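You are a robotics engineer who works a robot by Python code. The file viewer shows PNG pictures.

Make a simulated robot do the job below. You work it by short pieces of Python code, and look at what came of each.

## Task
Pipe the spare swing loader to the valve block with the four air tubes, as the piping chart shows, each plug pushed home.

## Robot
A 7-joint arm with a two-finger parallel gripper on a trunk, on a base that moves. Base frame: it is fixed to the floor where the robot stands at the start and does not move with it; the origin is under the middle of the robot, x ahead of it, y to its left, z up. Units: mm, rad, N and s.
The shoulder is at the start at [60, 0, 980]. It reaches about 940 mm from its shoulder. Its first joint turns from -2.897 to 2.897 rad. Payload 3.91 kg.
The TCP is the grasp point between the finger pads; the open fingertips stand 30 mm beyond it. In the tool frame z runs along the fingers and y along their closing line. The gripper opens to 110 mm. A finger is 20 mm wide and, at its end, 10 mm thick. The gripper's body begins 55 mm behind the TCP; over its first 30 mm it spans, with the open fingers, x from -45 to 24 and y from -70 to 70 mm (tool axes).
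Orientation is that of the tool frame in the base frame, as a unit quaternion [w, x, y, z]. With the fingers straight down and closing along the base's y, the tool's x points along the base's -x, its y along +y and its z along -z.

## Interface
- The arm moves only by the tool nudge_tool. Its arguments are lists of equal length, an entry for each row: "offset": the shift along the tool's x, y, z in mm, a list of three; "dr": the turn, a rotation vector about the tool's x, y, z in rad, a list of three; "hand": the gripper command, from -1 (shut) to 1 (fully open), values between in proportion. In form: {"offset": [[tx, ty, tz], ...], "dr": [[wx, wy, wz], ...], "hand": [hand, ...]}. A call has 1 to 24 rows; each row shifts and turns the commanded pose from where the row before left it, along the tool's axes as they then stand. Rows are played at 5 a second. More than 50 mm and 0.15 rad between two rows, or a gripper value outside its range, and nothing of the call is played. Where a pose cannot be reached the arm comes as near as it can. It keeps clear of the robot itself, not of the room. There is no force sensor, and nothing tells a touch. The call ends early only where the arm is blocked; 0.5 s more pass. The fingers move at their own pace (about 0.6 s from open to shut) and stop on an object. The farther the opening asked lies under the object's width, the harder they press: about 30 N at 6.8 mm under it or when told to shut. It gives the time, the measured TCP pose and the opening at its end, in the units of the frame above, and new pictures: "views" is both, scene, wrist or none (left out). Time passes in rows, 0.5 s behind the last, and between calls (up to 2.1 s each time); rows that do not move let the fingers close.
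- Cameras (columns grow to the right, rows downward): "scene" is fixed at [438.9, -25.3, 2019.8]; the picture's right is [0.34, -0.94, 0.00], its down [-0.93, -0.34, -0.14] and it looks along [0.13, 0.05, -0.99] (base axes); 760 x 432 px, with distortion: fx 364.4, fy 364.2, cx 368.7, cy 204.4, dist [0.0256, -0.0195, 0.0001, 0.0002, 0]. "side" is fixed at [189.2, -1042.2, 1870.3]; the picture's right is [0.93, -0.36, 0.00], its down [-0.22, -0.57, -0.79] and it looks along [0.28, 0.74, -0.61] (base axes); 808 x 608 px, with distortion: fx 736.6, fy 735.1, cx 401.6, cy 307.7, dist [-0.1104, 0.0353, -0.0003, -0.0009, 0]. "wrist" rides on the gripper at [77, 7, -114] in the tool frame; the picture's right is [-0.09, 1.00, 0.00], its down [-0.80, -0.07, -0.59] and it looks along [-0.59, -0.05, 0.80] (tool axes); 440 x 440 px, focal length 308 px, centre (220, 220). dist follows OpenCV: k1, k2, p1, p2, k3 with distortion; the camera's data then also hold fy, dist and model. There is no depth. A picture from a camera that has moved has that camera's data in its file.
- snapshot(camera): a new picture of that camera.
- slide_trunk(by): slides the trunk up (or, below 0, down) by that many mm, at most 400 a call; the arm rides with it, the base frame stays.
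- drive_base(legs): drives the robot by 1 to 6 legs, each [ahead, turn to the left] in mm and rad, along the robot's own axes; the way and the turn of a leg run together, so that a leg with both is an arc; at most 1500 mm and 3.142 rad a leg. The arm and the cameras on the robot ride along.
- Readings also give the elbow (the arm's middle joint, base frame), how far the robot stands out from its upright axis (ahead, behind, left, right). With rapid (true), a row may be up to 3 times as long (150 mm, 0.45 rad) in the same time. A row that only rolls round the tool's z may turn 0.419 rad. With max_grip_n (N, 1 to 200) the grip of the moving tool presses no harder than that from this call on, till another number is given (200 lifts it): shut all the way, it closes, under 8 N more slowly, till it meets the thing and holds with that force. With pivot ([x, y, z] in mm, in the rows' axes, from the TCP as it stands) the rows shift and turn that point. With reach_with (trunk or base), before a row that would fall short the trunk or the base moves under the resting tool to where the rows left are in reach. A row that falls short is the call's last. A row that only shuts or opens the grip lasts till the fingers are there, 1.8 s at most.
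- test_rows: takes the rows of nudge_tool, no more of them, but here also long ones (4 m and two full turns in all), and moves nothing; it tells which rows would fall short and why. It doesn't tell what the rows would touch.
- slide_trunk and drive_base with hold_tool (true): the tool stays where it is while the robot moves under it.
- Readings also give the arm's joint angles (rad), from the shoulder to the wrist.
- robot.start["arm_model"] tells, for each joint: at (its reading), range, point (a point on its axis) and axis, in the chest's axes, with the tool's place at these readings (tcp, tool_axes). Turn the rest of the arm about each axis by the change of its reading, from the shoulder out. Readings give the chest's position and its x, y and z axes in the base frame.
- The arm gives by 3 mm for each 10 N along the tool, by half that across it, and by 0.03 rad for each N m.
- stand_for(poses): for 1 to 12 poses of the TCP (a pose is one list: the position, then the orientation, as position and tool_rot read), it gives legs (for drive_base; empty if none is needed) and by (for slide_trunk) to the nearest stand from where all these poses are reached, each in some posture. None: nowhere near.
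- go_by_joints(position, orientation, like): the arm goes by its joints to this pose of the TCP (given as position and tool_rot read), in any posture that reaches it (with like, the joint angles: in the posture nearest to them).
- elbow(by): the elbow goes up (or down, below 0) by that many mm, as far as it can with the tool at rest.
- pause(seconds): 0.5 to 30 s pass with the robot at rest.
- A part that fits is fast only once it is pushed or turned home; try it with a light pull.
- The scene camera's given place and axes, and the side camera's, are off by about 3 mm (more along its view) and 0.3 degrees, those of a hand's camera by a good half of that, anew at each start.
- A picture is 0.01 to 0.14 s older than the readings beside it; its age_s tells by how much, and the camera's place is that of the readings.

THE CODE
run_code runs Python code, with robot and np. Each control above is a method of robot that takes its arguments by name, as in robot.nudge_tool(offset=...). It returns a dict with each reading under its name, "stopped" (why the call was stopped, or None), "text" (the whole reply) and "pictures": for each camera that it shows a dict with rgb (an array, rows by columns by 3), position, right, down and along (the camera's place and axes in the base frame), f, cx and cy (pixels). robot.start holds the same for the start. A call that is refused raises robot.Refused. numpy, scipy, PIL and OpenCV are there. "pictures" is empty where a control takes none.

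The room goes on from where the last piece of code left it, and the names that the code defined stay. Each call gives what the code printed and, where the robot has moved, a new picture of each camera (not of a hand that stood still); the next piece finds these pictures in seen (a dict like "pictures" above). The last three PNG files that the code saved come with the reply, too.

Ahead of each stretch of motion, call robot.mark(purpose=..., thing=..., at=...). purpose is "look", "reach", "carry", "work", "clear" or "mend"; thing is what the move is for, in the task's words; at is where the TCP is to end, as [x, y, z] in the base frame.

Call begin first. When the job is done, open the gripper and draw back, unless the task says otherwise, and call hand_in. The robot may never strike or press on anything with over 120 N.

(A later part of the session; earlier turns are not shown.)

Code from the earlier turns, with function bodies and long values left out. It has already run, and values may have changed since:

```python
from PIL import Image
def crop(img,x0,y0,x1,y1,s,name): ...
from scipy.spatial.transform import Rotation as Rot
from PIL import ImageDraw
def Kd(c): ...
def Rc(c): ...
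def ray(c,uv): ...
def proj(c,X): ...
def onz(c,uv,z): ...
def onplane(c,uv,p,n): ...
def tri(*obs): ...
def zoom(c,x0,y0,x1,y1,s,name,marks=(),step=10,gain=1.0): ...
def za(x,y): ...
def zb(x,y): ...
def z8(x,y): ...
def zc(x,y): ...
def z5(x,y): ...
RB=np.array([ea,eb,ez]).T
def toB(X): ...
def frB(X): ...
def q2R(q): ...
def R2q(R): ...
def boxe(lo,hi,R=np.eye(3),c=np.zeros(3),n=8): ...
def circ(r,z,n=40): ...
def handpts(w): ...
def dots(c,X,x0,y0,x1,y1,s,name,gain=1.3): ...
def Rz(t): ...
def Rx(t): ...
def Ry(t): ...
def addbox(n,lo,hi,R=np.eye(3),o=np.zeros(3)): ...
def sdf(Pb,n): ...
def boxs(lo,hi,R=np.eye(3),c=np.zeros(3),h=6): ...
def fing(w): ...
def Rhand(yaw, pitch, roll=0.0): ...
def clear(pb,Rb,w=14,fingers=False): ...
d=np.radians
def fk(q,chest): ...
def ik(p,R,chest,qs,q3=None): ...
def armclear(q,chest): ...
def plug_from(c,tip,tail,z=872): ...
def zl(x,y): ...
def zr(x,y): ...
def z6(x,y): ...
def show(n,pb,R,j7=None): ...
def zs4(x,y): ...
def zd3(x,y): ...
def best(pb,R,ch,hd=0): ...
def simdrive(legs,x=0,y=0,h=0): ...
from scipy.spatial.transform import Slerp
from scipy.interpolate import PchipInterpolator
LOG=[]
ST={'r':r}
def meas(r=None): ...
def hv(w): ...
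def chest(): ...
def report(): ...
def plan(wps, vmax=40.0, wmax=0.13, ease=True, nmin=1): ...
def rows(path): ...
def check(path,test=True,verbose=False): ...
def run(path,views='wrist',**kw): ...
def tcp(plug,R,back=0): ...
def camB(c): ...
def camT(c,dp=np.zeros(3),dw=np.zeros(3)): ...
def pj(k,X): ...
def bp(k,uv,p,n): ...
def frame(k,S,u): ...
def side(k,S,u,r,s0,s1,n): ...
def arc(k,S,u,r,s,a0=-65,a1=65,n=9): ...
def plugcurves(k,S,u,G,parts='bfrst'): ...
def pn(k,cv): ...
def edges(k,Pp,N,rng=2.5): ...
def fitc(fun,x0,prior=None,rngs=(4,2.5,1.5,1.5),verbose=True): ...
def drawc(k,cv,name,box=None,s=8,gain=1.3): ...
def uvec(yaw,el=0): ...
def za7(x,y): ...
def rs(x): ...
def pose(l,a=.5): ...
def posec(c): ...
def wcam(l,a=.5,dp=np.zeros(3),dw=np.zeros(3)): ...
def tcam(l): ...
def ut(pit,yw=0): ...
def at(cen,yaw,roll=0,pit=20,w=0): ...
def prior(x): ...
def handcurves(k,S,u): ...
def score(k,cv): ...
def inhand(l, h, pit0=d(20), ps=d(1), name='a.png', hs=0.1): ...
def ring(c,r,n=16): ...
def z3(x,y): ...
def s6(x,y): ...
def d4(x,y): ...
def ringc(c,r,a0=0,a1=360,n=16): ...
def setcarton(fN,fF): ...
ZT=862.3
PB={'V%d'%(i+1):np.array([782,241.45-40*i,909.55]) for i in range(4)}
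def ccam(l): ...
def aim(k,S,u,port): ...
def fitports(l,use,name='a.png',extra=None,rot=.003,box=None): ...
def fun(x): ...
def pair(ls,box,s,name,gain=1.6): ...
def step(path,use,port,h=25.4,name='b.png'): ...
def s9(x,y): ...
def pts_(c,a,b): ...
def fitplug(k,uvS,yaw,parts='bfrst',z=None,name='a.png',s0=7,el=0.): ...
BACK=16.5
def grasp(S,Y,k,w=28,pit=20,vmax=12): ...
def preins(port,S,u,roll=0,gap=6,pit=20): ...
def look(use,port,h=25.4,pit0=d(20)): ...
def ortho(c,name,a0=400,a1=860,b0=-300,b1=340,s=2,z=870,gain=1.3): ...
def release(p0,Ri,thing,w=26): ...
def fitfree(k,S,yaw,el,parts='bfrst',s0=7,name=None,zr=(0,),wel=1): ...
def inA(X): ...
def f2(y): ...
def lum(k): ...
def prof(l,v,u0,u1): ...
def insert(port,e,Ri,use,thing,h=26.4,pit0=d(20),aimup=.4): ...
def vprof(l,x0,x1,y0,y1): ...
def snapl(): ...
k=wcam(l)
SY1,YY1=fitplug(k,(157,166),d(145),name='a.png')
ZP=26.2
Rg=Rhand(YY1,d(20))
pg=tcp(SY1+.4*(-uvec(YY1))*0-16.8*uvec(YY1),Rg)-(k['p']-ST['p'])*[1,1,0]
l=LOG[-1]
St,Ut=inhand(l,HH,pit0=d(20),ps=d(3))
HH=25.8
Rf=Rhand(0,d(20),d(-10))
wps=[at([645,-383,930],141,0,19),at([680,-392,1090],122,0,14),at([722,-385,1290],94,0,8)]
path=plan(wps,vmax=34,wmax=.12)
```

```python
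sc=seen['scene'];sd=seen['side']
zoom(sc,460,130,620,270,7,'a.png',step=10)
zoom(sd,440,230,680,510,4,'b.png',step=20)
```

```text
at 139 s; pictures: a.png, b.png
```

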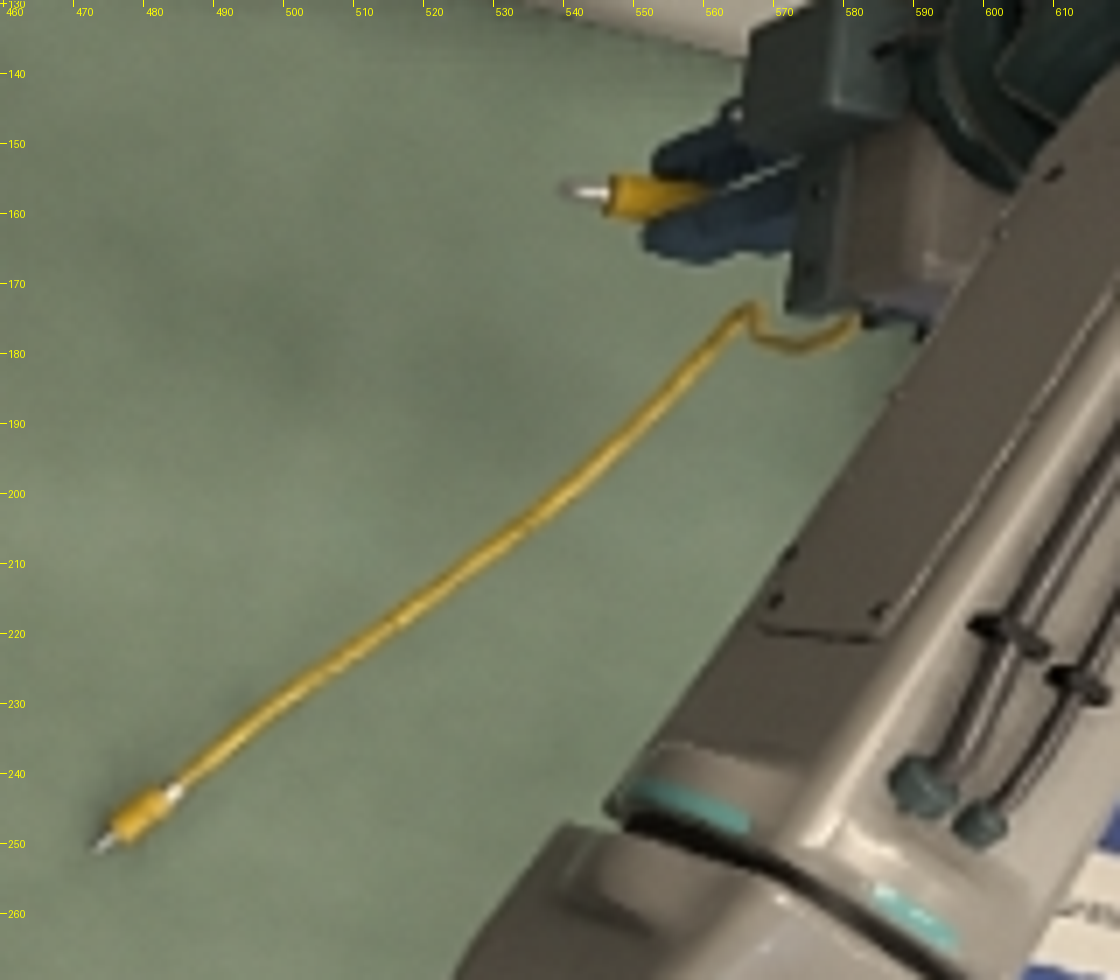

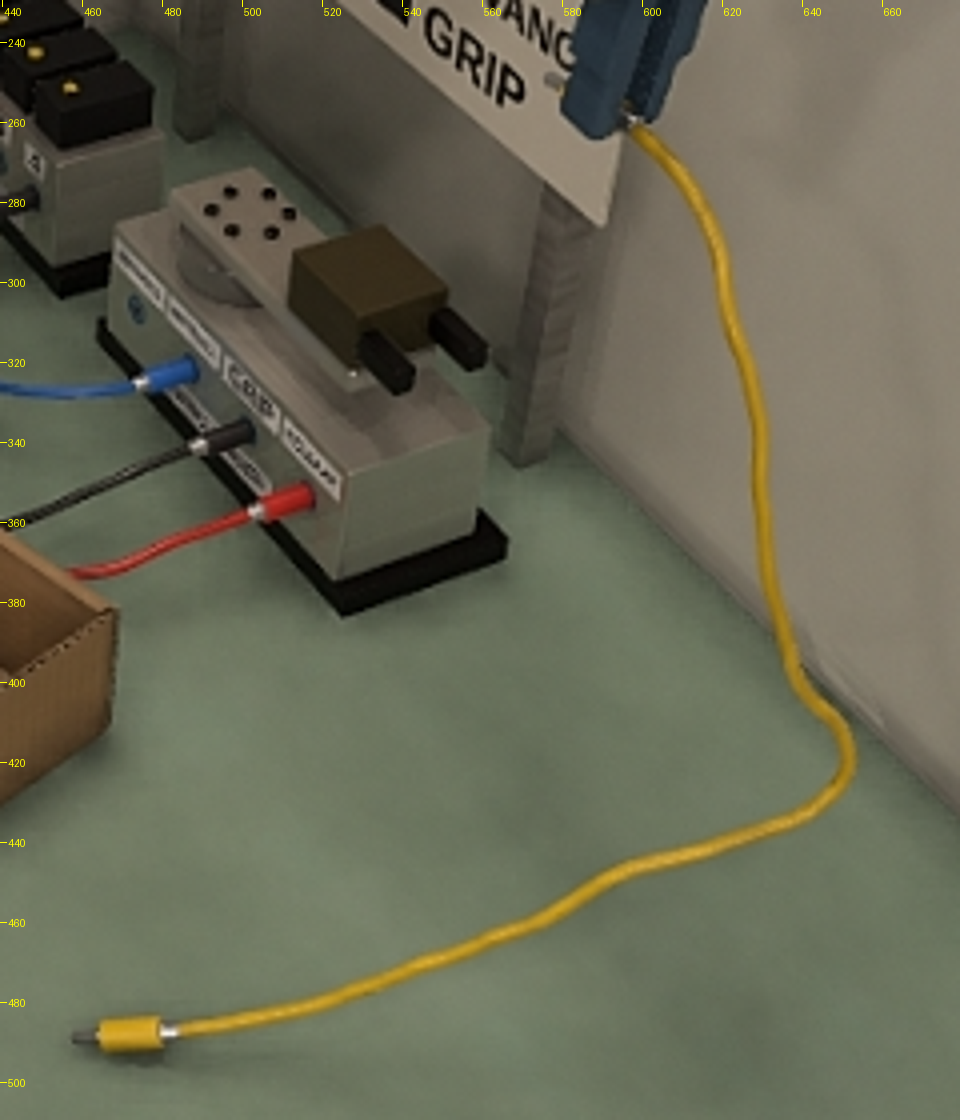

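```python
sidepts=[(597.5,259.5),(610,274),(619,294),(624,316),(629,338),(630,360),(634,385),(640,402),(649,411),(651.5,421),(642,433),(620,440),(595,447),(575,458),(545,470),(515,481),(482,487.5),(471.5,488),(458,488.5)]
scn=np.array([(581.5,175.5),(578,178),(573,179.5),(568,177.5),(566.5,173.5),(563,176),(556,185),(548,194),(538,202.5),(524,212.5),(510,222),(498,230),(484.5,242.5),(479,246),(473,251)])
sc_=np.vstack([np.linspace(scn[i],scn[i+1],20) for i in range(len(scn)-1)])
for uv in sidepts[4:]:
    res=[(sum(tri((sd,uv),(sc,u))[1]),i) for i,u in enumerate(sc_)];e,i=min(res)
    print(uv,toB(tri((sd,uv),(sc,sc_[i]))[0]).round(),round(e,1),sc_[i].round())
print('tip',toB(tri((sd,(457.5,488.5)),(sc,(473,251)))[0]),'rear',toB(tri((sd,(482,487.5)),(sc,(484.5,242.5)))[0]))
print('held tip',toB(tri((sd,(575.5,249)),(sc,(539.5,156.5)))[0]),ST['p']+ST['R']@(St+13.45*Ut))
```

```text
(629, 338) [ 733. -481. 1209.] 0.1 [581. 176.]
(630, 360) [ 737. -489. 1173.] 0.0 [576. 179.]
(634, 385) [ 759. -489. 1114.] 0.2 [564. 175.]
(640, 402) [ 768. -501. 1085.] 0.2 [564. 176.]
(649, 411) [ 780. -513. 1071.] 0.0 [566. 174.]
(651.5, 421) [ 779. -523. 1058.] 0.0 [567. 176.]
(642, 433) [ 772. -519. 1031.] 0.2 [560. 180.]
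(620, 440) [ 741. -507. 1018.] 0.2 [551. 191.]
(595, 447) [ 709. -489. 1001.] 0.4 [540. 201.]
(575, 458) [ 685. -475.  972.] 1.2 [528. 209.]
(545, 470) [ 650. -451.  937.] 0.2 [513. 220.]
(515, 481) [ 613. -425.  900.] 0.0 [497. 231.]
(482, 487.5) [ 566. -398.  879.] 0.4 [483. 243.]
(471.5, 488) [ 552. -386.  872.] 0.4 [478. 247.]
(458, 488.5) [ 535. -375.  868.] 2.5 [473. 251.]
tip [ 534.22 -374.33  868.12] rear [ 567.41 -399.41  880.7 ]
held tip [ 722.35 -351.3  1287.11] [ 720.12 -353.23 1283.63]
at 139 s; pictures: none, as the robot has not moved
```

```python
from scipy.optimize import minimize
NS=30;DL=20.3
def restk():
    # turning (rad) at each joint, about the plug's up axis; tube leaves plug 1 backwards
    s=(np.arange(NS+1))*DL;c=NS*DL/2;hw=31.5
    th=np.clip((s+DL/2-(c-hw))/(2*hw),0,1)*np.pi;return np.diff(np.r_[0,th])
K0=np.zeros((NS+1,3));K0[:,2]=-restk()   # leg 2 lies to the left of plug 1
LEN=np.r_[np.full(NS,DL),47.]
def hat(v):
    M=np.zeros((len(v),3,3));M[:,0,1]=-v[:,2];M[:,0,2]=v[:,1];M[:,1,0]=v[:,2];M[:,1,2]=-v[:,0];M[:,2,0]=-v[:,1];M[:,2,1]=v[:,0];return M
def shape(x,P0,F0):
    E=Rot.from_rotvec(x.reshape(-1,3)).as_matrix();F=np.empty((NS+1,3,3));f=F0
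    for i in range(NS+1): f=f@E[i];F[i]=f
    return np.vstack([P0,P0+np.cumsum(F[:,:,0]*LEN[:,None],0)]),F
def energy(x,P0,F0,par,ext):
    P,F=shape(x,P0,F0);v=x.reshape(-1,3);dk=v-K0;kk=np.array([par['gj'],1,1])*1000/DL*np.ones((NS+1,1));kk[0]*=2;kk[-1]*=2
    m=np.r_[np.full(NS+1,par['w']*DL),0.];m[0]/=2;m[-2]=m[-2]/2+par['W']*.55;m[-1]=par['W']*.45
    E=.5*(kk*dk*dk).sum()+(m*P[:,2]).sum();Gp=np.zeros_like(P);Gp[:,2]=m
    e,g=ext(P);E+=e;Gp+=g
    Fs=np.cumsum(Gp[::-1],0)[::-1];Ms=np.cumsum(np.cross(P,Gp)[::-1],0)[::-1]
    T=Ms[1:]-np.cross(P[:-1],Fs[1:]);Tl=np.einsum('nij,ni->nj',F,T)
    th=np.linalg.norm(v,axis=1)+1e-9;Hh=hat(v);Jr=np.eye(3)-((1-np.cos(th))/th**2)[:,None,None]*Hh+((th-np.sin(th))/th**3)[:,None,None]*(Hh@Hh)
    return E,(kk*dk+np.einsum('nij,ni->nj',Jr,Tl)).ravel()
def base_of(p,R):
    u=R@Ut;y=R@[0,1,0];y=y-u*(y@u);y/=np.linalg.norm(y);return p+R@St-34*u,np.c_[-u,-y,np.cross(u,y)]
def solve(x,P0,F0,par,ext,it=1500):
    s=minimize(energy,x,args=(P0,F0,par,ext),jac=True,method='L-BFGS-B',options=dict(maxiter=it,maxcor=40,ftol=1e-13,gtol=1e-4));return s.x
obsP=np.array([[733,-481,1209],[737,-489,1173],[759,-489,1114],[768,-501,1085],[780,-513,1071],[779,-523,1058],[772,-519,1031],[741,-507,1018],[709,-489,1001],[685,-475,972],[650,-451,937],[613,-425,900],[567,-399,880.]])+[-2,-2,-3]
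tipo=np.array([532,-376,865.])
def pin(P):
    g=np.zeros_like(P);dd=P[-1]-tipo;g[-1]=.02*dd;return .01*dd@dd,g
P0,F0=base_of(ST['p'],ST['R']);print(P0,F0)
import time;t0=time.time()
for w_ in (2e-4,5e-4,1e-3,2e-3):
  for W_ in (.05,.15):
    par=dict(w=w_,W=W_,gj=.8);x=solve(K0.ravel().copy(),P0,F0,par,pin);P,_=shape(x,P0,F0)
    Pd=np.vstack([np.linspace(P[i],P[i+1],10) for i in range(NS+1)]);er=np.linalg.norm(obsP[:,None]-Pd[None],axis=2).min(1)
    print(w_,W_,'err',er.round(),'reaction',(-.02*(P[-1]-tipo)).round(3),'apex',P[15].round(),round(time.time()-t0,1))
```

```text
[ 723.16 -399.7  1292.74] [[ 0.06  1.   -0.01]
 [-0.98  0.07  0.19]
 [ 0.19  0.    0.98]]
0.0002 0.05 err [21. 27. 53. 56. 58. 54. 63. 55. 50. 53. 49. 42. 19.] reaction [-0.03  0.02  0.01] apex [ 739. -564. 1065.] 0.2
0.0002 0.15 err [18. 24. 48. 49. 50. 47. 54. 48. 42. 44. 39. 33. 12.] reaction [-0.03  0.02  0.1 ] apex [ 744. -558. 1062.] 0.3
0.0005 0.05 err [ 2.  2. 15. 12.  8.  3.  8. 13. 11. 17. 16. 18.  8.] reaction [-0.01  0.01  0.06] apex [ 780. -527. 1051.] 0.4
0.0005 0.15 err [ 4.  4. 13.  7.  3.  6.  5. 10.  7. 11.  7.  7.  4.] reaction [-0.01  0.01  0.15] apex [ 780. -522. 1049.] 0.6
0.001 0.05 err [19. 22. 18. 23. 32. 40. 36. 35. 34. 31. 32. 23. 15.] reaction [ 0.02 -0.01  0.11] apex [ 791. -489. 1037.] 0.7
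0.001 0.15 err [20. 24. 22. 27. 35. 43. 39. 37. 35. 33. 36. 31. 22.] reaction [ 0.01 -0.    0.2 ] apex [ 787. -485. 1035.] 0.8
0.002 0.05 err [37. 44. 48. 58. 69. 75. 68. 62. 56. 52. 60. 64. 35.] reaction [ 0.01 -0.    0.18] apex [ 770. -454. 1019.] 1.0
0.002 0.15 err [38. 45. 50. 60. 71. 77. 69. 62. 56. 51. 59. 67. 39.] reaction [ 0.01 -0.    0.26] apex [ 767. -452. 1018.] 1.2
at 139 s; pictures: none, as the robot has not moved
```

```python
none=lambda P:(0.,np.zeros_like(P))
for W_ in (.1,.15,.2,.3):
  for w_ in (4.5e-4,5e-4,5.5e-4):
    par=dict(w=w_,W=W_,gj=.8);x=solve(K0.ravel().copy(),P0,F0,par,pin);P,_=shape(x,P0,F0)
    Pd=np.vstack([np.linspace(P[i],P[i+1],10) for i in range(NS+1)]);er=np.linalg.norm(obsP[:,None]-Pd[None],axis=2).min(1)
    x2=solve(x,P0,F0,par,none);P2,_=shape(x2,P0,F0)
    print(W_,w_,'rms %.1f'%np.sqrt((er**2).mean()),'rear',P[-2].round(),'free: apex',(P2[15]-P0).round(),'tip',(P2[-1]-P0).round())
print(robot.start['text'][:1500])
ch=chest()
for cen,yaw,rol,pit in [([725,-300,1480],90,0,8),([725,-300,1480],90,-30,8),([725,-300,1480],90,-50,8),([725,0,1480],70,-40,8),([725,0,1480],30,-20,40),([600,200,1480],30,0,30)]:
    p,R,_=at(cen,yaw,rol,pit);q,e=ik(frB(p),RB@R,ch,np.array(ST['r']['joint angles']));print(cen,yaw,rol,pit,q,round(e,1))
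```

```text
0.1 0.00045 rms 12.5 rear [ 567. -399.  883.] free: apex [  72.  -93. -247.] tip [ -25.  -80. -571.]
0.1 0.0005 rms 9.1 rear [ 568. -399.  881.] free: apex [  70.  -87. -250.] tip [ -25.  -78. -575.]
0.1 0.00055 rms 7.6 rear [ 568. -399.  879.] free: apex [  67.  -82. -252.] tip [ -24.  -76. -578.]
0.15 0.00045 rms 9.9 rear [ 568. -400.  879.] free: apex [  67.  -82. -252.] tip [ -15.  -77. -581.]
0.15 0.0005 rms 7.3 rear [ 569. -400.  877.] free: apex [  65.  -78. -254.] tip [ -15.  -75. -584.]
0.15 0.00055 rms 7.3 rear [ 569. -399.  874.] free: apex [  63.  -75. -256.] tip [ -15.  -72. -587.]
0.2 0.00045 rms 8.0 rear [ 569. -400.  875.] free: apex [  63.  -75. -256.] tip [  -9.  -73. -589.]
0.2 0.0005 rms 6.8 rear [ 569. -400.  872.] free: apex [  61.  -72. -258.] tip [ -10.  -71. -591.]
0.2 0.00055 rms 8.4 rear [ 570. -400.  870.] free: apex [  59.  -69. -260.] tip [ -10.  -69. -593.]
0.3 0.00045 rms 7.9 rear [ 570. -400.  866.] free: apex [  55.  -65. -262.] tip [  -4.  -66. -599.]
0.3 0.0005 rms 9.8 rear [ 571. -400.  864.] free: apex [  54.  -63. -264.] tip [  -4.  -64. -601.]
0.3 0.00055 rms 12.7 rear [ 572. -400.  862.] free: apex [  53.  -61. -265.] tip [  -4.  -63. -602.]
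time_s: 0.0
position: [297.1, -286.4, 1185.1]
tool_rot: [0.0, 0.0, 1.0, 0.0]
grip_width: 109.8
joint angles: [-0.021, -0.072, -0.841, 1.641, -0.054, 1.55, -0.817]
elbow: [56.3, -29.6, 1361.8]
trunk travel left (down, up): [-425.0, 185.0]
robot x, y, heading: [-2.9, -1.3, -0.002]
stands out: [352.0, 250.0, 258.0, 355.0]
chest position: [0.8, 0.2, 979.4]
chest axes: [[1.0, 0.0, 0.0], [0.0, 1.0, 0.0], [0.0, 0.0, 1.0]]
[725, -300, 1480] 90 0 8 [ 0.21  0.68  0.21  0.21  0.01  2.15 -1.7 ] 44.0
[725, -300, 1480] 90 -30 8 [ 0.46  0.31  0.35  0.89  0.15  1.48 -1.83] 0.0
[725, -300, 1480] 90 -50 8 [ 0.53  0.06  0.26  1.36  0.49  0.98 -2.12] 0.0
[725, 0, 1480] 70 -40 8 [-0.24  0.24  0.44  1.07 -0.55  1.3  -0.72] 0.0
[725, 0, 1480] 30 -20 40 [-0.11  0.14  0.45  1.22 -0.31  1.07 -0.16] 0.0
[600, 200, 1480] 30 0 30 [ 1.6  -0.66  1.45  0.88  0.94  1.65 -0.21] 0.0
at 139 s; pictures: none, as the robot has not moved
```

```python
TUBES={'blue':np.array([[748,241,909],[705,235,903],[655,170,890],[628,97,880],[575,62,866],[552,80,865],[575,102,865],[625,96,872],[678,62,898],[686,0,902],[715,-42,906],[748,-51,909.]]),
'red':np.array([[748,201,909],[710,185,904],[680,145,897],[670,70,892],[692,5,903],[680,-8,893],[650,8,880],[622,-5,870],[602,-60,868],[620,-120,875],[680,-158,895],[748,-163,909.]]),
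'black':np.array([[748,121,909],[715,110,902],[680,65,885],[655,10,875],[620,-5,876],[535,18,865],[512,-5,865],[530,-35,865],[590,-78,865],[680,-100,895],[748,-107,909.]])}
OBP=np.vstack([np.vstack([np.linspace(T[i],T[i+1],max(2,int(np.linalg.norm(T[i+1]-T[i])/4)),endpoint=False) for i in range(len(T)-1)]) for T in TUBES.values()])
from scipy.spatial import cKDTree
KD=cKDTree(OBP[:,:2]);RAD=np.r_[np.full(NS,3.),6.2,3.];KC=.3
def floorz(P):
    dd,i=KD.query(P[:,:2]);return ZT+RAD+np.maximum(OBP[i,2]+3-ZT,0)*np.exp(-(dd/14)**4)
def simpath(x,path,par,mu,Pprev=None,Nprev=None,sub=2,start=None):
    out=[];pp,Rp=start if start else (ST['p'],ST['R'])
    if Pprev is None: Pprev,_=shape(x,*base_of(pp,Rp));Nprev=np.zeros(NS+2);Nprev[-1]=.15
    for p,R,_ in path:
        for s in range(1,sub+1):
            pi=pp+(p-pp)*s/sub;Ri_=Slerp([0,1],Rot.from_matrix([Rp,R]))(s/sub).as_matrix();P0,F0=base_of(pi,Ri_)
            for rep in range(2):
                fz=floorz(Pprev);fz=np.minimum(fz,np.maximum(Pprev[:,2]+3,ZT+RAD))
                def ext(P):
                    pen=np.maximum(fz-P[:,2],0);g=np.zeros_like(P);g[:,2]=-KC*pen;dx=P[:,:2]-Pprev[:,:2];n=np.sqrt((dx*dx).sum(1)+.09)
                    g[:,:2]=(mu*Nprev/n)[:,None]*dx;return .5*KC*pen@pen+mu*Nprev@n,g
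                x=solve(x,P0,F0,par,ext,400);P,_=shape(x,P0,F0);Nprev=.5*Nprev+.5*KC*np.maximum(fz-P[:,2],0)
            Pprev=P
        pp,Rp=p,R;out.append(P)
    return x,out,Nprev
def drawsim(outs,name,paths=None):
    im=Image.new('RGB',(1500,620),'white');dr=ImageDraw.Draw(im)
    f=lambda P:[(360-p[1],940-p[0]) for p in P];g=lambda P:[(950+(p[0]-350)*.8,600-(p[2]-860)*.8) for p in P]
    for n,T in TUBES.items(): dr.line(f(T),fill=n,width=2)
    dr.polygon(f([[612,-98],[652,-228],[440,-285],[400,-150]]),outline='brown');dr.line(f([[337,-158],[655,-65]]),fill='brown',width=3);dr.rectangle([360-45,40,360+200,158],outline='gray');dr.rectangle([360-270,70,360-85,158],outline='gray');dr.line(f([[358,345],[358,-590]]),fill='gray');dr.line(f([[358,345],[940,345]]),fill='gray')
    for out,col in zip(outs,['orange','green','magenta','cyan']):
        if col=='orange':
            for P in out[::3]: dr.line(f(P),fill=(230,230,160));dr.line(g(P),fill=(200,200,120))
        dr.line(f([P[-1] for P in out]),fill=col);dr.line(f(out[-1]),fill=col,width=3);dr.line(f(out[-1][-2:]),fill=col,width=9);dr.line(g(out[-1]),fill=col,width=2)
    dr.line(f([P[0] for P in outs[0]]),fill='black');im.save(name)
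par=dict(w=5e-4,W=.16,gj=.8);x0=solve(K0.ravel().copy(),P0,F0,par,pin)
pL1,RL1=preins('L1',St,Ut,-8,6,19.5)
wps=[at([748,-372,1420],82,-20,12),at([760,-290,1535],66,-34,22),at([770,-60,1545],45,-28,36),at([715,140,1540],25,-12,42),at([640,215,1465],12,0,38),at([575,170,1320],5,0,28),at([545,95,1150],0,0,20),at([590,50,1020],0,-4,19),at([690,18,945],0,-8,19.5),(pL1,RL1,0)]
path=plan(wps,vmax=40,wmax=.12);check(path,test=False)
t0=time.time();xs,out,_=simpath(x0,path,par,.6,sub=1);print(time.time()-t0)
for (p,_,_),P in list(zip(path,out))[::2]: print(p.round(),'apex',P[15].round(),'tip',P[-1].round(),'rear',P[-2].round())
drawsim([out],'a.png')
```

```text
40 rows; hand (np.float64(28.3), 'loader') 39 arm (58, 'lid') q end [-0.54  0.82 -0.04  1.71 -0.6   0.41  0.93]
8.327378273010254
[ 726. -388. 1340.] apex [ 773. -517. 1069.] tip [ 532. -376.  865.] rear [ 568. -398.  887.]
[ 736. -381. 1414.] apex [ 743. -490. 1131.] tip [ 551. -385.  865.] rear [ 577. -397.  902.]
[ 741. -360. 1488.] apex [ 764. -477. 1205.] tip [ 680. -420.  880.] rear [ 686. -422.  926.]
[ 743. -306. 1551.] apex [ 761. -429. 1269.] tip [ 719. -366.  938.] rear [ 719. -366.  985.]
[ 746. -240. 1559.] apex [ 755. -361. 1273.] tip [ 720. -292.  943.] rear [ 721. -293.  990.]
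[ 750. -159. 1562.] apex [ 752. -275. 1274.] tip [ 721. -204.  943.] rear [ 721. -205.  990.]
[ 752.  -76. 1564.] apex [ 748. -187. 1272.] tip [ 720. -114.  942.] rear [ 721. -115.  989.]
[ 744.    4. 1563.] apex [ 732.  -99. 1269.] tip [707. -25. 938.] rear [708. -27. 985.]
[ 721.   83. 1562.] apex [ 700.  -12. 1265.] tip [679.  63. 934.] rear [680.  62. 981.]
[ 691.  148. 1557.] apex [ 662.   62. 1259.] tip [645. 138. 928.] rear [645. 136. 975.]
[ 644.  203. 1512.] apex [ 604.  128. 1214.] tip [591. 204. 883.] rear [591. 203. 930.]
[ 605.  207. 1452.] apex [ 501.  116. 1174.] tip [591. 205. 865.] rear [578. 205. 910.]
[ 574.  183. 1380.] apex [ 408.  101. 1129.] tip [591. 205. 865.] rear [558. 200. 897.]
[ 555.  155. 1309.] apex [ 369.   71. 1073.] tip [592. 205. 865.] rear [548. 192. 878.]
[ 541.  122. 1238.] apex [ 346.   36. 1010.] tip [592. 205. 865.] rear [548. 188. 868.]
[ 536.   92. 1167.] apex [337.   4. 945.] tip [592. 205. 865.] rear [549. 188. 868.]
[ 556.   68. 1093.] apex [355. -31. 877.] tip [587. 215. 865.] rear [549. 188. 868.]
[ 593.   46. 1031.] apex [344. -26. 865.] tip [583. 221. 865.] rear [549. 188. 868.]
[656.  28. 986.] apex [382. -55. 867.] tip [581. 223. 865.] rear [549. 188. 868.]
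[720.  12. 943.] apex [441. -88. 865.] tip [570. 230. 865.] rear [550. 188. 868.]
at 139 s; pictures: a.png
```

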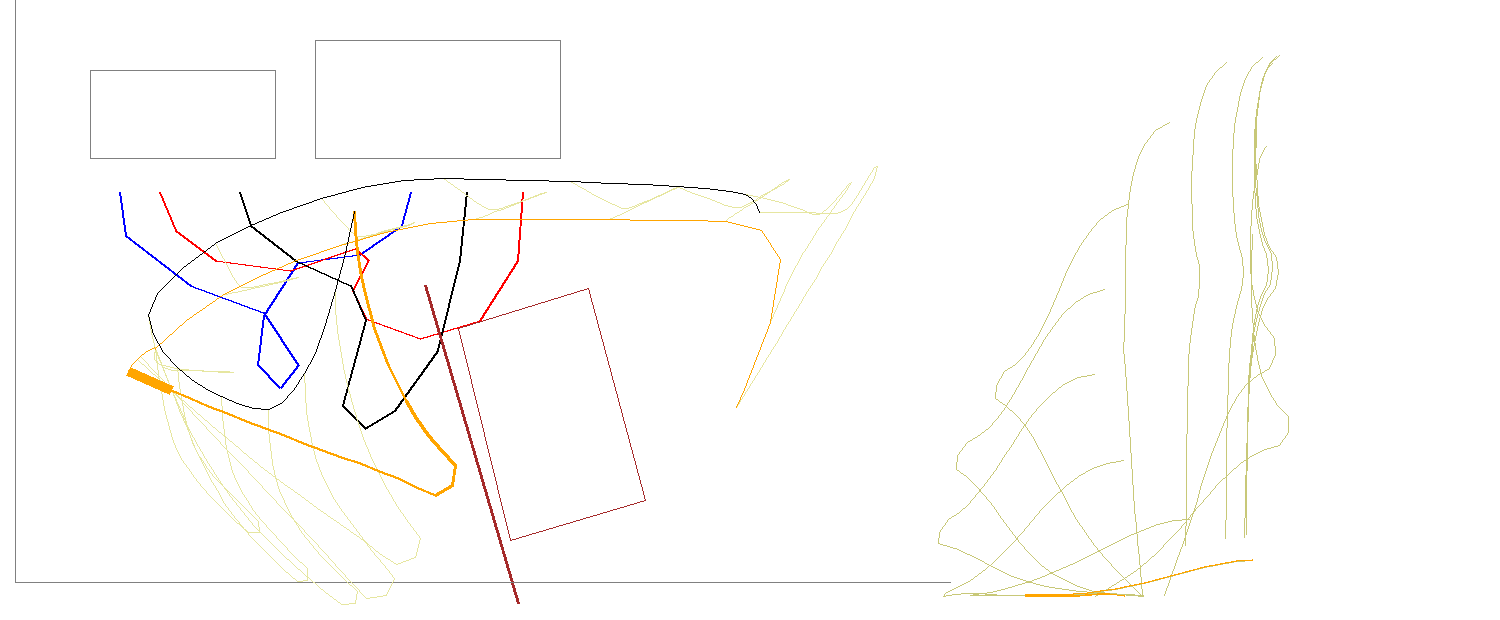

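```python
def plan2(wps,vmax=40.,wmax=.12,r0=6,r1=6):
    Pp=np.array([ST['p']]+[w[0] for w in wps]);Rs=[ST['R']]+[w[1] for w in wps];Ws=np.array([ST['w']]+[w[2] for w in wps],float)
    c=[max(np.linalg.norm(Pp[i+1]-Pp[i])/vmax,Rot.from_matrix(Rs[i].T@Rs[i+1]).magnitude()/wmax,1e-3) for i in range(len(wps))]
    s=np.r_[0,np.cumsum(c)];f=PchipInterpolator(s,Pp);sl=Slerp(s,Rot.from_matrix(Rs));n=int(np.ceil(s[-1]+(r0+r1)/2-1))
    i=np.arange(n);wt=np.minimum(1,np.minimum((i+1)/(r0+.0),(n-i)/(r1+.0)));u=np.minimum(np.cumsum(wt)/wt.sum()*s[-1],s[-1])
    return list(zip(f(u),sl(u).as_matrix(),np.interp(u,s,Ws)))
wA=[at([748,-376,1420],82,-20,12),at([762,-300,1535],66,-34,22),at([772,-70,1548],38,-24,38),at([745,130,1545],5,2,44),at([703,218,1500],-14,14,40)]
wB=[at([690,208,1420],-14,10,34),at([672,150,1250],-8,2,24),at([668,85,1090],-3,-5,19.5),at([695,28,965],0,-8,19.5),(pL1,RL1,0)]
path=plan2(wA+wB);check(path,test=False)
outs=[]
for mu,W_ in ((.6,.16),(.3,.16),(1.,.1),(.4,.25)):
    par_=dict(par,W=W_);xs,out,_=simpath(x0,path,par_,mu,sub=1);outs.append(out);print(mu,W_,'apex',out[-1][15].round(),'tip',out[-1][-1].round(),'rear',out[-1][-2].round())
for (p,_,_),P in list(zip(path,outs[0]))[::2]: print(p.round(),'apex',P[15].round(),'tip',P[-1].round(),'rear',P[-2].round())
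drawsim(outs,'a.png')
```

```text
43 rows; hand (np.float64(28.3), 'loader') 42 arm (65, 'flaps') q end [-0.87  0.89 -0.5   1.71  0.3   0.37  0.21]
0.6 0.16 apex [436. -23. 865.] tip [633. 260. 865.] rear [606. 221. 868.]
0.3 0.16 apex [435.  25. 865.] tip [657. 289. 865.] rear [629. 251. 868.]
1.0 0.1 apex [435. -13. 865.] tip [629. 271. 867.] rear [606. 230. 868.]
0.4 0.25 apex [436. -25. 865.] tip [650. 245. 865.] rear [621. 209. 868.]
[ 723. -389. 1323.] apex [ 781. -522. 1056.] tip [ 532. -376.  865.] rear [ 569. -400.  883.]
[ 728. -388. 1356.] apex [ 765. -513. 1081.] tip [ 533. -376.  865.] rear [ 566. -397.  890.]
[ 735. -384. 1412.] apex [ 743. -493. 1129.] tip [ 549. -384.  865.] rear [ 575. -398.  902.]
[ 741. -366. 1489.] apex [ 764. -482. 1206.] tip [ 681. -424.  880.] rear [ 687. -426.  927.]
[ 745. -311. 1553.] apex [ 762. -435. 1270.] tip [ 721. -371.  939.] rear [ 721. -372.  986.]
[ 749. -244. 1561.] apex [ 754. -363. 1274.] tip [ 720. -293.  944.] rear [ 721. -294.  991.]
[ 752. -158. 1565.] apex [ 747. -270. 1275.] tip [ 719. -198.  944.] rear [ 720. -199.  991.]
[ 754.  -75. 1567.] apex [ 740. -180. 1273.] tip [ 717. -106.  943.] rear [ 718. -107.  990.]
[ 750.   -4. 1567.] apex [ 724.  -96. 1269.] tip [708. -20. 939.] rear [708. -22. 986.]
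[ 741.   63. 1566.] apex [ 705.  -15. 1266.] tip [695.  62. 936.] rear [695.  61. 983.]
[ 727.  126. 1564.] apex [ 684.   63. 1264.] tip [680. 141. 934.] rear [680. 139. 981.]
[ 702.  194. 1545.] apex [ 650.  148. 1246.] tip [655. 226. 916.] rear [655. 224. 963.]
[ 681.  216. 1498.] apex [ 622.  180. 1201.] tip [634. 257. 871.] rear [634. 255. 918.]
[ 672.  202. 1415.] apex [ 516.  142. 1160.] tip [634. 257. 865.] rear [618. 250. 908.]
[ 665.  177. 1340.] apex [ 492.   76. 1113.] tip [634. 257. 865.] rear [603. 231. 888.]
[ 661.  147. 1265.] apex [ 493.   23. 1048.] tip [635. 257. 865.] rear [605. 221. 868.]
[ 660.  119. 1190.] apex [491. -21. 982.] tip [635. 258. 865.] rear [606. 221. 868.]
[ 659.   89. 1117.] apex [504. -52. 896.] tip [631. 262. 865.] rear [606. 222. 868.]
[ 669.   55. 1043.] apex [431. -19. 865.] tip [630. 262. 865.] rear [606. 222. 868.]
[690.  28. 981.] apex [409.  -2. 865.] tip [632. 260. 865.] rear [606. 221. 868.]
[719.  14. 947.] apex [423. -13. 865.] tip [633. 259. 865.] rear [606. 221. 868.]
[735.   9. 934.] apex [436. -23. 865.] tip [633. 260. 865.] rear [606. 221. 868.]
at 139 s; pictures: a.png
```

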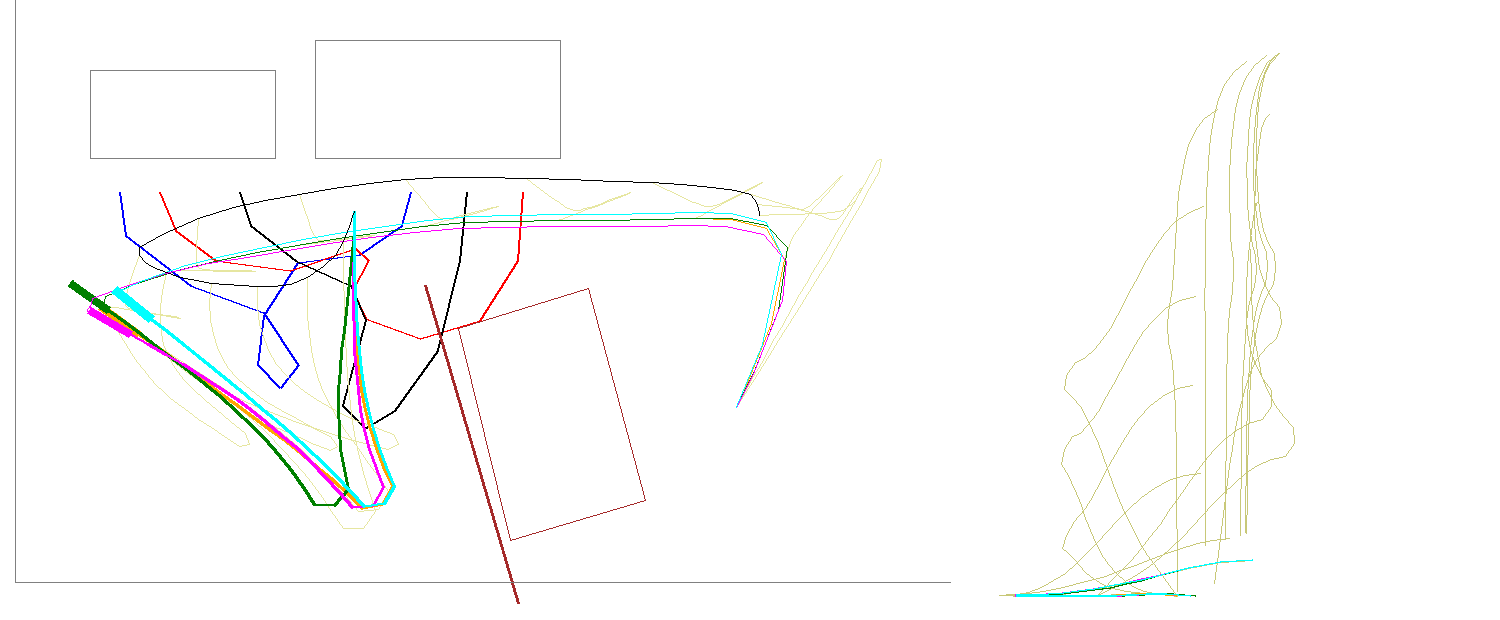

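```python
def simdyn(x,path,par,mu,sub=8,extra=5,start=None):
    out=[];pp,Rp=start if start else (ST['p'],ST['R']);dt=.2/sub
    Pprev,_=shape(x,*base_of(pp,Rp));N=np.zeros(NS+2);N[-1]=.15;V=np.zeros_like(Pprev)
    m=np.r_[np.full(NS+1,par['w']*DL),0.];m[-2]=m[-2]/2+par['W']*.55;m[-1]=par['W']*.45;km=(m/9810/dt**2)[:,None]
    for p,R,_ in list(path)+[path[-1]]*extra:
        for s in range(1,sub+1):
            pi=pp+(p-pp)*s/sub;Ri_=Slerp([0,1],Rot.from_matrix([Rp,R]))(s/sub).as_matrix();P0,F0=base_of(pi,Ri_)
            fz=floorz(Pprev);fz=np.minimum(fz,np.maximum(Pprev[:,2]+3,ZT+RAD));Pt=Pprev+V*dt
            def ext(P):
                pen=np.maximum(fz-P[:,2],0);g=km*(P-Pt);E=.5*(g*(P-Pt)).sum();g[:,2]-=KC*pen;dx=P[:,:2]-Pprev[:,:2];n=np.sqrt((dx*dx).sum(1)+.0025)
                g[:,:2]+=(mu*N/n)[:,None]*dx;return E+.5*KC*pen@pen+mu*N@n,g
            x=solve(x,P0,F0,par,ext,150);P,_=shape(x,P0,F0);N=.4*N+.6*KC*np.maximum(fz-P[:,2],0);V=(P-Pprev)/dt;Pprev=P
        pp,Rp=p,R;out.append(P)
    return x,out
wA=[at([672,-368,1410],84,-16,12),at([618,-345,1490],74,-26,18),at([655,-335,1545],68,-30,24),at([745,-270,1558],58,-32,28),at([772,-70,1558],34,-20,38),at([745,130,1558],5,2,44),at([705,215,1535],-12,12,42)]
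path=plan2(wA,vmax=46,r0=3,r1=6);check(path,test=False)
t0=time.time();xs,out=simdyn(x0,path,par,.6);print(time.time()-t0)
for (p,_,_),P in list(zip(path+[path[-1]]*5,out)): print(p.round(),'apex',P[15].round(),'tip',P[-1].round())
drawsim([out],'a.png')
```

```text
25 rows; hand (np.float64(70.6), 'wallL') 24 arm (94, 'wallL') q end [-1.05  0.78 -1.67  0.21  1.03  1.62  0.76]
17.773671865463257
[ 717. -388. 1330.] apex [ 778. -517. 1063.] tip [ 532. -376.  865.]
[ 705. -385. 1359.] apex [ 758. -513. 1089.] tip [ 532. -376.  865.]
[ 685. -379. 1399.] apex [ 721. -504. 1124.] tip [ 533. -376.  865.]
[ 662. -372. 1438.] apex [ 676. -490. 1156.] tip [ 533. -377.  865.]
[ 629. -361. 1474.] apex [ 639. -461. 1184.] tip [ 546. -386.  866.]
[ 606. -351. 1509.] apex [ 632. -464. 1223.] tip [ 582. -409.  892.]
[ 624. -344. 1552.] apex [ 646. -480. 1273.] tip [ 612. -426.  940.]
[ 657. -333. 1570.] apex [ 676. -473. 1292.] tip [ 630. -427.  958.]
[ 701. -306. 1576.] apex [ 713. -432. 1293.] tip [ 653. -402.  961.]
[ 729. -272. 1578.] apex [ 748. -392. 1293.] tip [ 692. -338.  962.]
[ 739. -232. 1578.] apex [ 749. -346. 1288.] tip [ 741. -267.  958.]
[ 747. -186. 1578.] apex [ 742. -294. 1285.] tip [ 760. -207.  957.]
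[ 752. -136. 1577.] apex [ 747. -241. 1284.] tip [ 739. -159.  954.]
[ 754.  -89. 1577.] apex [ 740. -188. 1283.] tip [ 703. -120.  952.]
[ 754.  -47. 1577.] apex [ 722. -145. 1283.] tip [680. -75. 953.]
[ 751.   -7. 1577.] apex [ 714.  -98. 1281.] tip [681. -25. 951.]
[ 746.   33. 1577.] apex [ 714.  -48. 1278.] tip [699.  29. 948.]
[ 739.   70. 1577.] apex [ 707.   -2. 1276.] tip [716.  81. 947.]
[ 732.  106. 1577.] apex [ 692.   43. 1276.] tip [713. 127. 947.]
[ 724.  140. 1576.] apex [ 679.   84. 1275.] tip [688. 165. 946.]
[ 714.  166. 1571.] apex [ 663.  117. 1271.] tip [655. 200. 942.]
[ 704.  186. 1565.] apex [ 647.  143. 1266.] tip [634. 228. 937.]
[ 695.  201. 1560.] apex [ 637.  162. 1260.] tip [632. 248. 932.]
[ 690.  210. 1556.] apex [ 635.  174. 1256.] tip [643. 258. 927.]
[ 687.  215. 1554.] apex [ 634.  179. 1254.] tip [655. 260. 925.]
[ 687.  215. 1554.] apex [ 633.  179. 1254.] tip [657. 257. 925.]
[ 687.  215. 1554.] apex [ 634.  175. 1255.] tip [649. 252. 925.]
[ 687.  215. 1554.] apex [ 633.  174. 1256.] tip [638. 247. 925.]
[ 687.  215. 1554.] apex [ 631.  173. 1256.] tip [632. 247. 925.]
[ 687.  215. 1554.] apex [ 631.  175. 1256.] tip [635. 251. 925.]
at 139 s; pictures: a.png
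```

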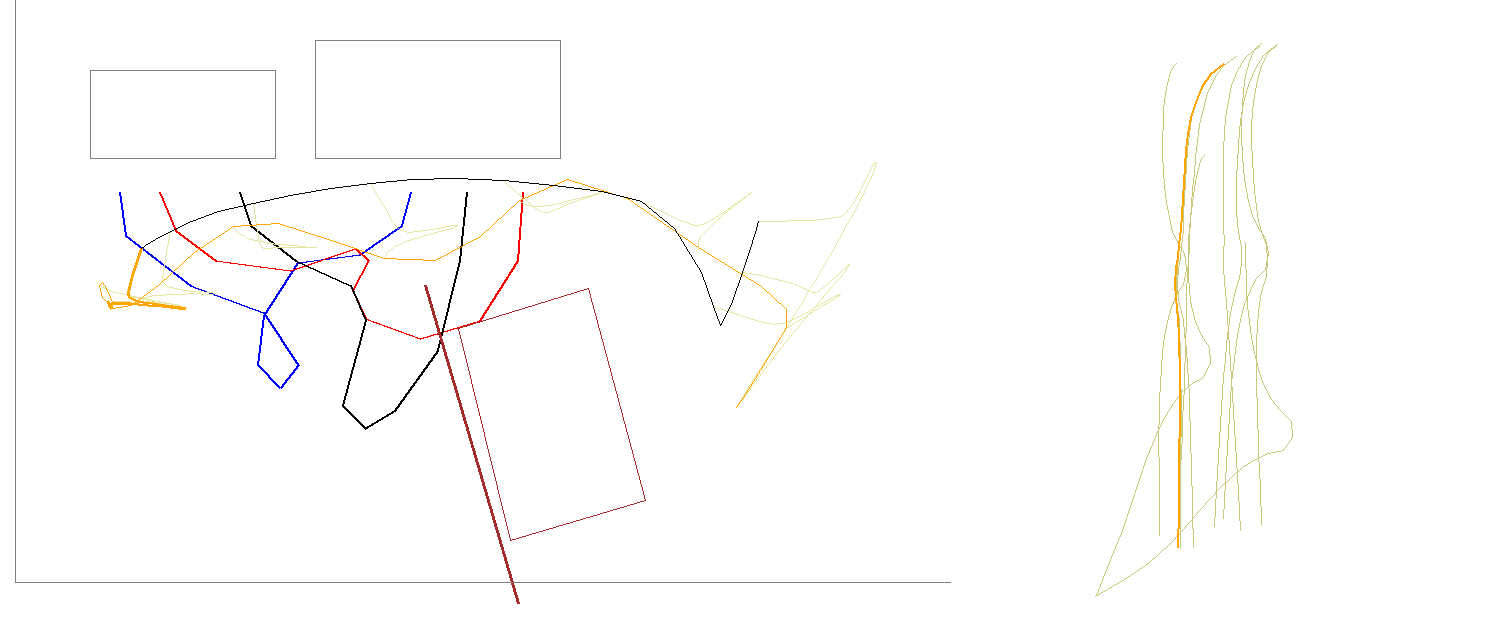

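```python
w1=[at([690,-376,1400],84,-16,14),at([655,-362,1470],74,-26,20),at([690,-350,1540],64,-30,28),at([765,-335,1565],56,-30,34)]
best=[]
for vm,r1 in ((26,6),(22,7),(30,8)):
    path1=plan2(w1,vmax=vm,r0=2,r1=r1);check(path1,test=False)
    xs,out=simdyn(x0,path1,par,.6,sub=6,extra=8)
    print(vm,r1,[tuple(P[-1].round().astype(int).tolist()) for P in out[-14:]])
```

```text
17 rows; hand (np.float64(198.0), 'wallB') 16 arm (120, 'flaps') q end [ 0.35  0.6  -0.03  0.21  0.54  1.68 -1.34]
26 6 [(649, -397, 950), (642, -370, 959), (664, -364, 964), (708, -380, 962), (748, -400, 962), (762, -408, 963), (747, -399, 962), (717, -381, 963), (694, -369, 965), (695, -371, 965), (716, -383, 963), (739, -395, 962), (748, -399, 963), (737, -393, 963)]
20 rows; hand (np.float64(198.0), 'wallB') 19 arm (120, 'flaps') q end [ 0.34  0.6  -0.07  0.21  0.58  1.68 -1.35]
22 7 [(640, -372, 958), (679, -383, 960), (723, -401, 961), (748, -408, 963), (745, -400, 963), (725, -383, 963), (706, -370, 964), (702, -370, 965), (713, -381, 963), (730, -394, 963), (739, -399, 963), (736, -394, 963), (724, -383, 963), (712, -376, 964)]
16 rows; hand (np.float64(198.0), 'wallB') 15 arm (120, 'flaps') q end [ 0.35  0.6  -0.05  0.21  0.57  1.68 -1.35]
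30 8 [(664, -398, 952), (655, -367, 960), (668, -360, 965), (705, -377, 963), (741, -400, 962), (758, -410, 963), (748, -401, 963), (721, -382, 963), (699, -368, 965), (697, -369, 965), (714, -381, 963), (735, -396, 963), (745, -401, 963), (738, -394, 963)]
at 139 s; pictures: none, as the robot has not moved
```

```python
def pathz(zs,wps):
    Pp=np.array([ST['p']]+[w[0] for w in wps]);Rs=[ST['R']]+[w[1] for w in wps];s=Pp[:,2];f=PchipInterpolator(s,Pp);sl=Slerp(s,Rot.from_matrix(Rs));u=np.clip(s[0]+np.cumsum(zs)/np.sum(zs)*(s[-1]-s[0]),s[0],s[-1])
    return list(zip(f(u),sl(u).as_matrix(),np.zeros(len(u))))
w1=[at([735,-378,1400],82,-24,18),at([750,-365,1470],72,-36,28),at([770,-335,1540],62,-42,38)]
for zs in ([18,26,24,18,14,12,10,9,8,8,8,9,12,16,18,16,10,5],[18,26,24,18,14,10,8,6,6,6,6,6,6,8,12,16,18,16,10,5],[18,26,26,22,16,10,6,5,5,5,5,5,5,6,8,12,16,18,16,10,5]):
    path1=pathz(zs,w1);check(path1,test=False)
    for mu in (.4,.8):
        xs,out=simdyn(x0,path1,par,mu,sub=6,extra=7)
        print(mu,[tuple(P[-1].round().astype(int).tolist()) for P in out[3:]])
```

```text
18 rows; hand (np.float64(195.9), 'wallB') 17 arm (120, 'flaps') q end [ 0.62  0.36  0.41  0.83  0.48  1.26 -1.71]
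0.4 [(533, -377, 865), (543, -381, 865), (566, -391, 865), (594, -403, 865), (614, -411, 865), (623, -415, 865), (632, -417, 865), (654, -422, 865), (692, -430, 865), (738, -435, 873), (766, -430, 891), (763, -418, 907), (738, -400, 923), (716, -383, 934), (714, -375, 939), (733, -378, 938), (756, -390, 937), (766, -400, 937), (757, -401, 937), (739, -394, 937), (725, -385, 938), (726, -380, 938)]
0.8 [(533, -376, 865), (533, -377, 865), (541, -380, 865), (565, -390, 865), (594, -402, 865), (613, -410, 865), (624, -413, 865), (643, -418, 865), (683, -427, 865), (739, -436, 873), (774, -434, 891), (772, -422, 908), (741, -401, 922), (712, -381, 934), (707, -372, 940), (728, -377, 938), (756, -391, 937), (771, -402, 937), (763, -403, 937), (741, -395, 937), (723, -383, 938), (721, -379, 939)]
20 rows; hand (np.float64(195.9), 'wallB') 19 arm (120, 'flaps') q end [ 0.62  0.36  0.41  0.83  0.48  1.26 -1.71]
0.4 [(534, -377, 865), (544, -381, 865), (566, -391, 865), (591, -402, 865), (605, -408, 865), (607, -409, 865), (609, -409, 865), (622, -413, 865), (646, -420, 865), (673, -427, 865), (698, -432, 865), (724, -433, 872), (743, -425, 890), (749, -415, 907), (742, -401, 922), (732, -386, 933), (730, -379, 938), (737, -380, 938), (746, -388, 937), (752, -397, 937), (749, -399, 937), (742, -395, 937), (736, -387, 938), (735, -383, 938)]
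0.8 [(533, -376, 865), (533, -377, 865), (541, -380, 865), (562, -389, 865), (584, -398, 865), (594, -402, 865), (597, -403, 865), (608, -407, 865), (632, -415, 865), (661, -423, 865), (689, -429, 865), (723, -433, 873), (749, -428, 890), (757, -418, 907), (746, -402, 922), (731, -385, 933), (724, -376, 938), (731, -378, 938), (746, -389, 937), (755, -398, 937), (754, -401, 937), (745, -395, 937), (735, -386, 938), (731, -381, 938)]
21 rows; hand (np.float64(195.9), 'wallB') 20 arm (120, 'flaps') q end [ 0.62  0.36  0.41  0.83  0.48  1.26 -1.71]
0.4 [(534, -377, 865), (548, -383, 865), (576, -395, 865), (602, -406, 865), (611, -410, 865), (612, -410, 865), (613, -411, 865), (620, -413, 865), (637, -418, 865), (658, -423, 865), (678, -428, 865), (698, -431, 865), (725, -431, 874), (746, -424, 891), (751, -415, 907), (742, -401, 923), (731, -387, 933), (728, -379, 938), (736, -379, 938), (747, -388, 937), (753, -397, 937), (750, -399, 937), (742, -395, 937), (735, -387, 938), (734, -383, 938)]
0.8 [(533, -376, 865), (534, -377, 865), (549, -383, 865), (574, -394, 865), (591, -401, 865), (593, -402, 865), (595, -402, 865), (606, -406, 865), (627, -413, 865), (648, -419, 865), (663, -423, 865), (687, -428, 866), (725, -431, 875), (755, -428, 891), (763, -419, 907), (747, -402, 923), (727, -385, 933), (719, -376, 939), (729, -377, 938), (747, -388, 937), (759, -399, 937), (758, -402, 937), (745, -396, 937), (732, -386, 938), (728, -381, 938)]
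at 139 s; pictures: none, as the robot has not moved
```

```python
w1=[at([732,-378,1400],82,-24,18),at([743,-365,1470],72,-36,28),at([757,-335,1545],62,-42,38)]
path1=pathz([18,26,24,18,14,10,8,6,6,6,6,6,6,8,12,16,19,18,11,5],w1);check(path1,test=False)
tr_=robot.test_rows(**rows(path1))['text'];print(tr_)
if 'every row is in reach' in tr_:
    r=run(path1,views=None)
    for i in range(3):
        sd=robot.snapshot(camera='side')['pictures']['side'];zoom(sd,440,60,760,500,1,'a%d.png'%i,step=40)
    Image.fromarray(np.hstack([np.array(Image.open('a%d.png'%i)) for i in range(3)])).resize((1920,880)).save('a.png')
```

```text
20 rows; hand (np.float64(205.0), 'wallB') 0 arm (120, 'flaps') q end [ 0.65  0.33  0.4   0.86  0.5   1.27 -1.72]
every row is in reach
t 145.4 stopped None TCP(b) [ 738.61 -343.32 1560.7 ] err [ 1.38 -0.56  0.36] rot err [-0.05 -0.24  0.21] w 11.7 q [ 0.66  0.33  0.41  0.85  0.5   1.27 -1.72] chest z 1160.1 arm (120, 'flaps')
at 146 s; pictures: scene, wrist, side, a1.png, a2.png, a.png
```

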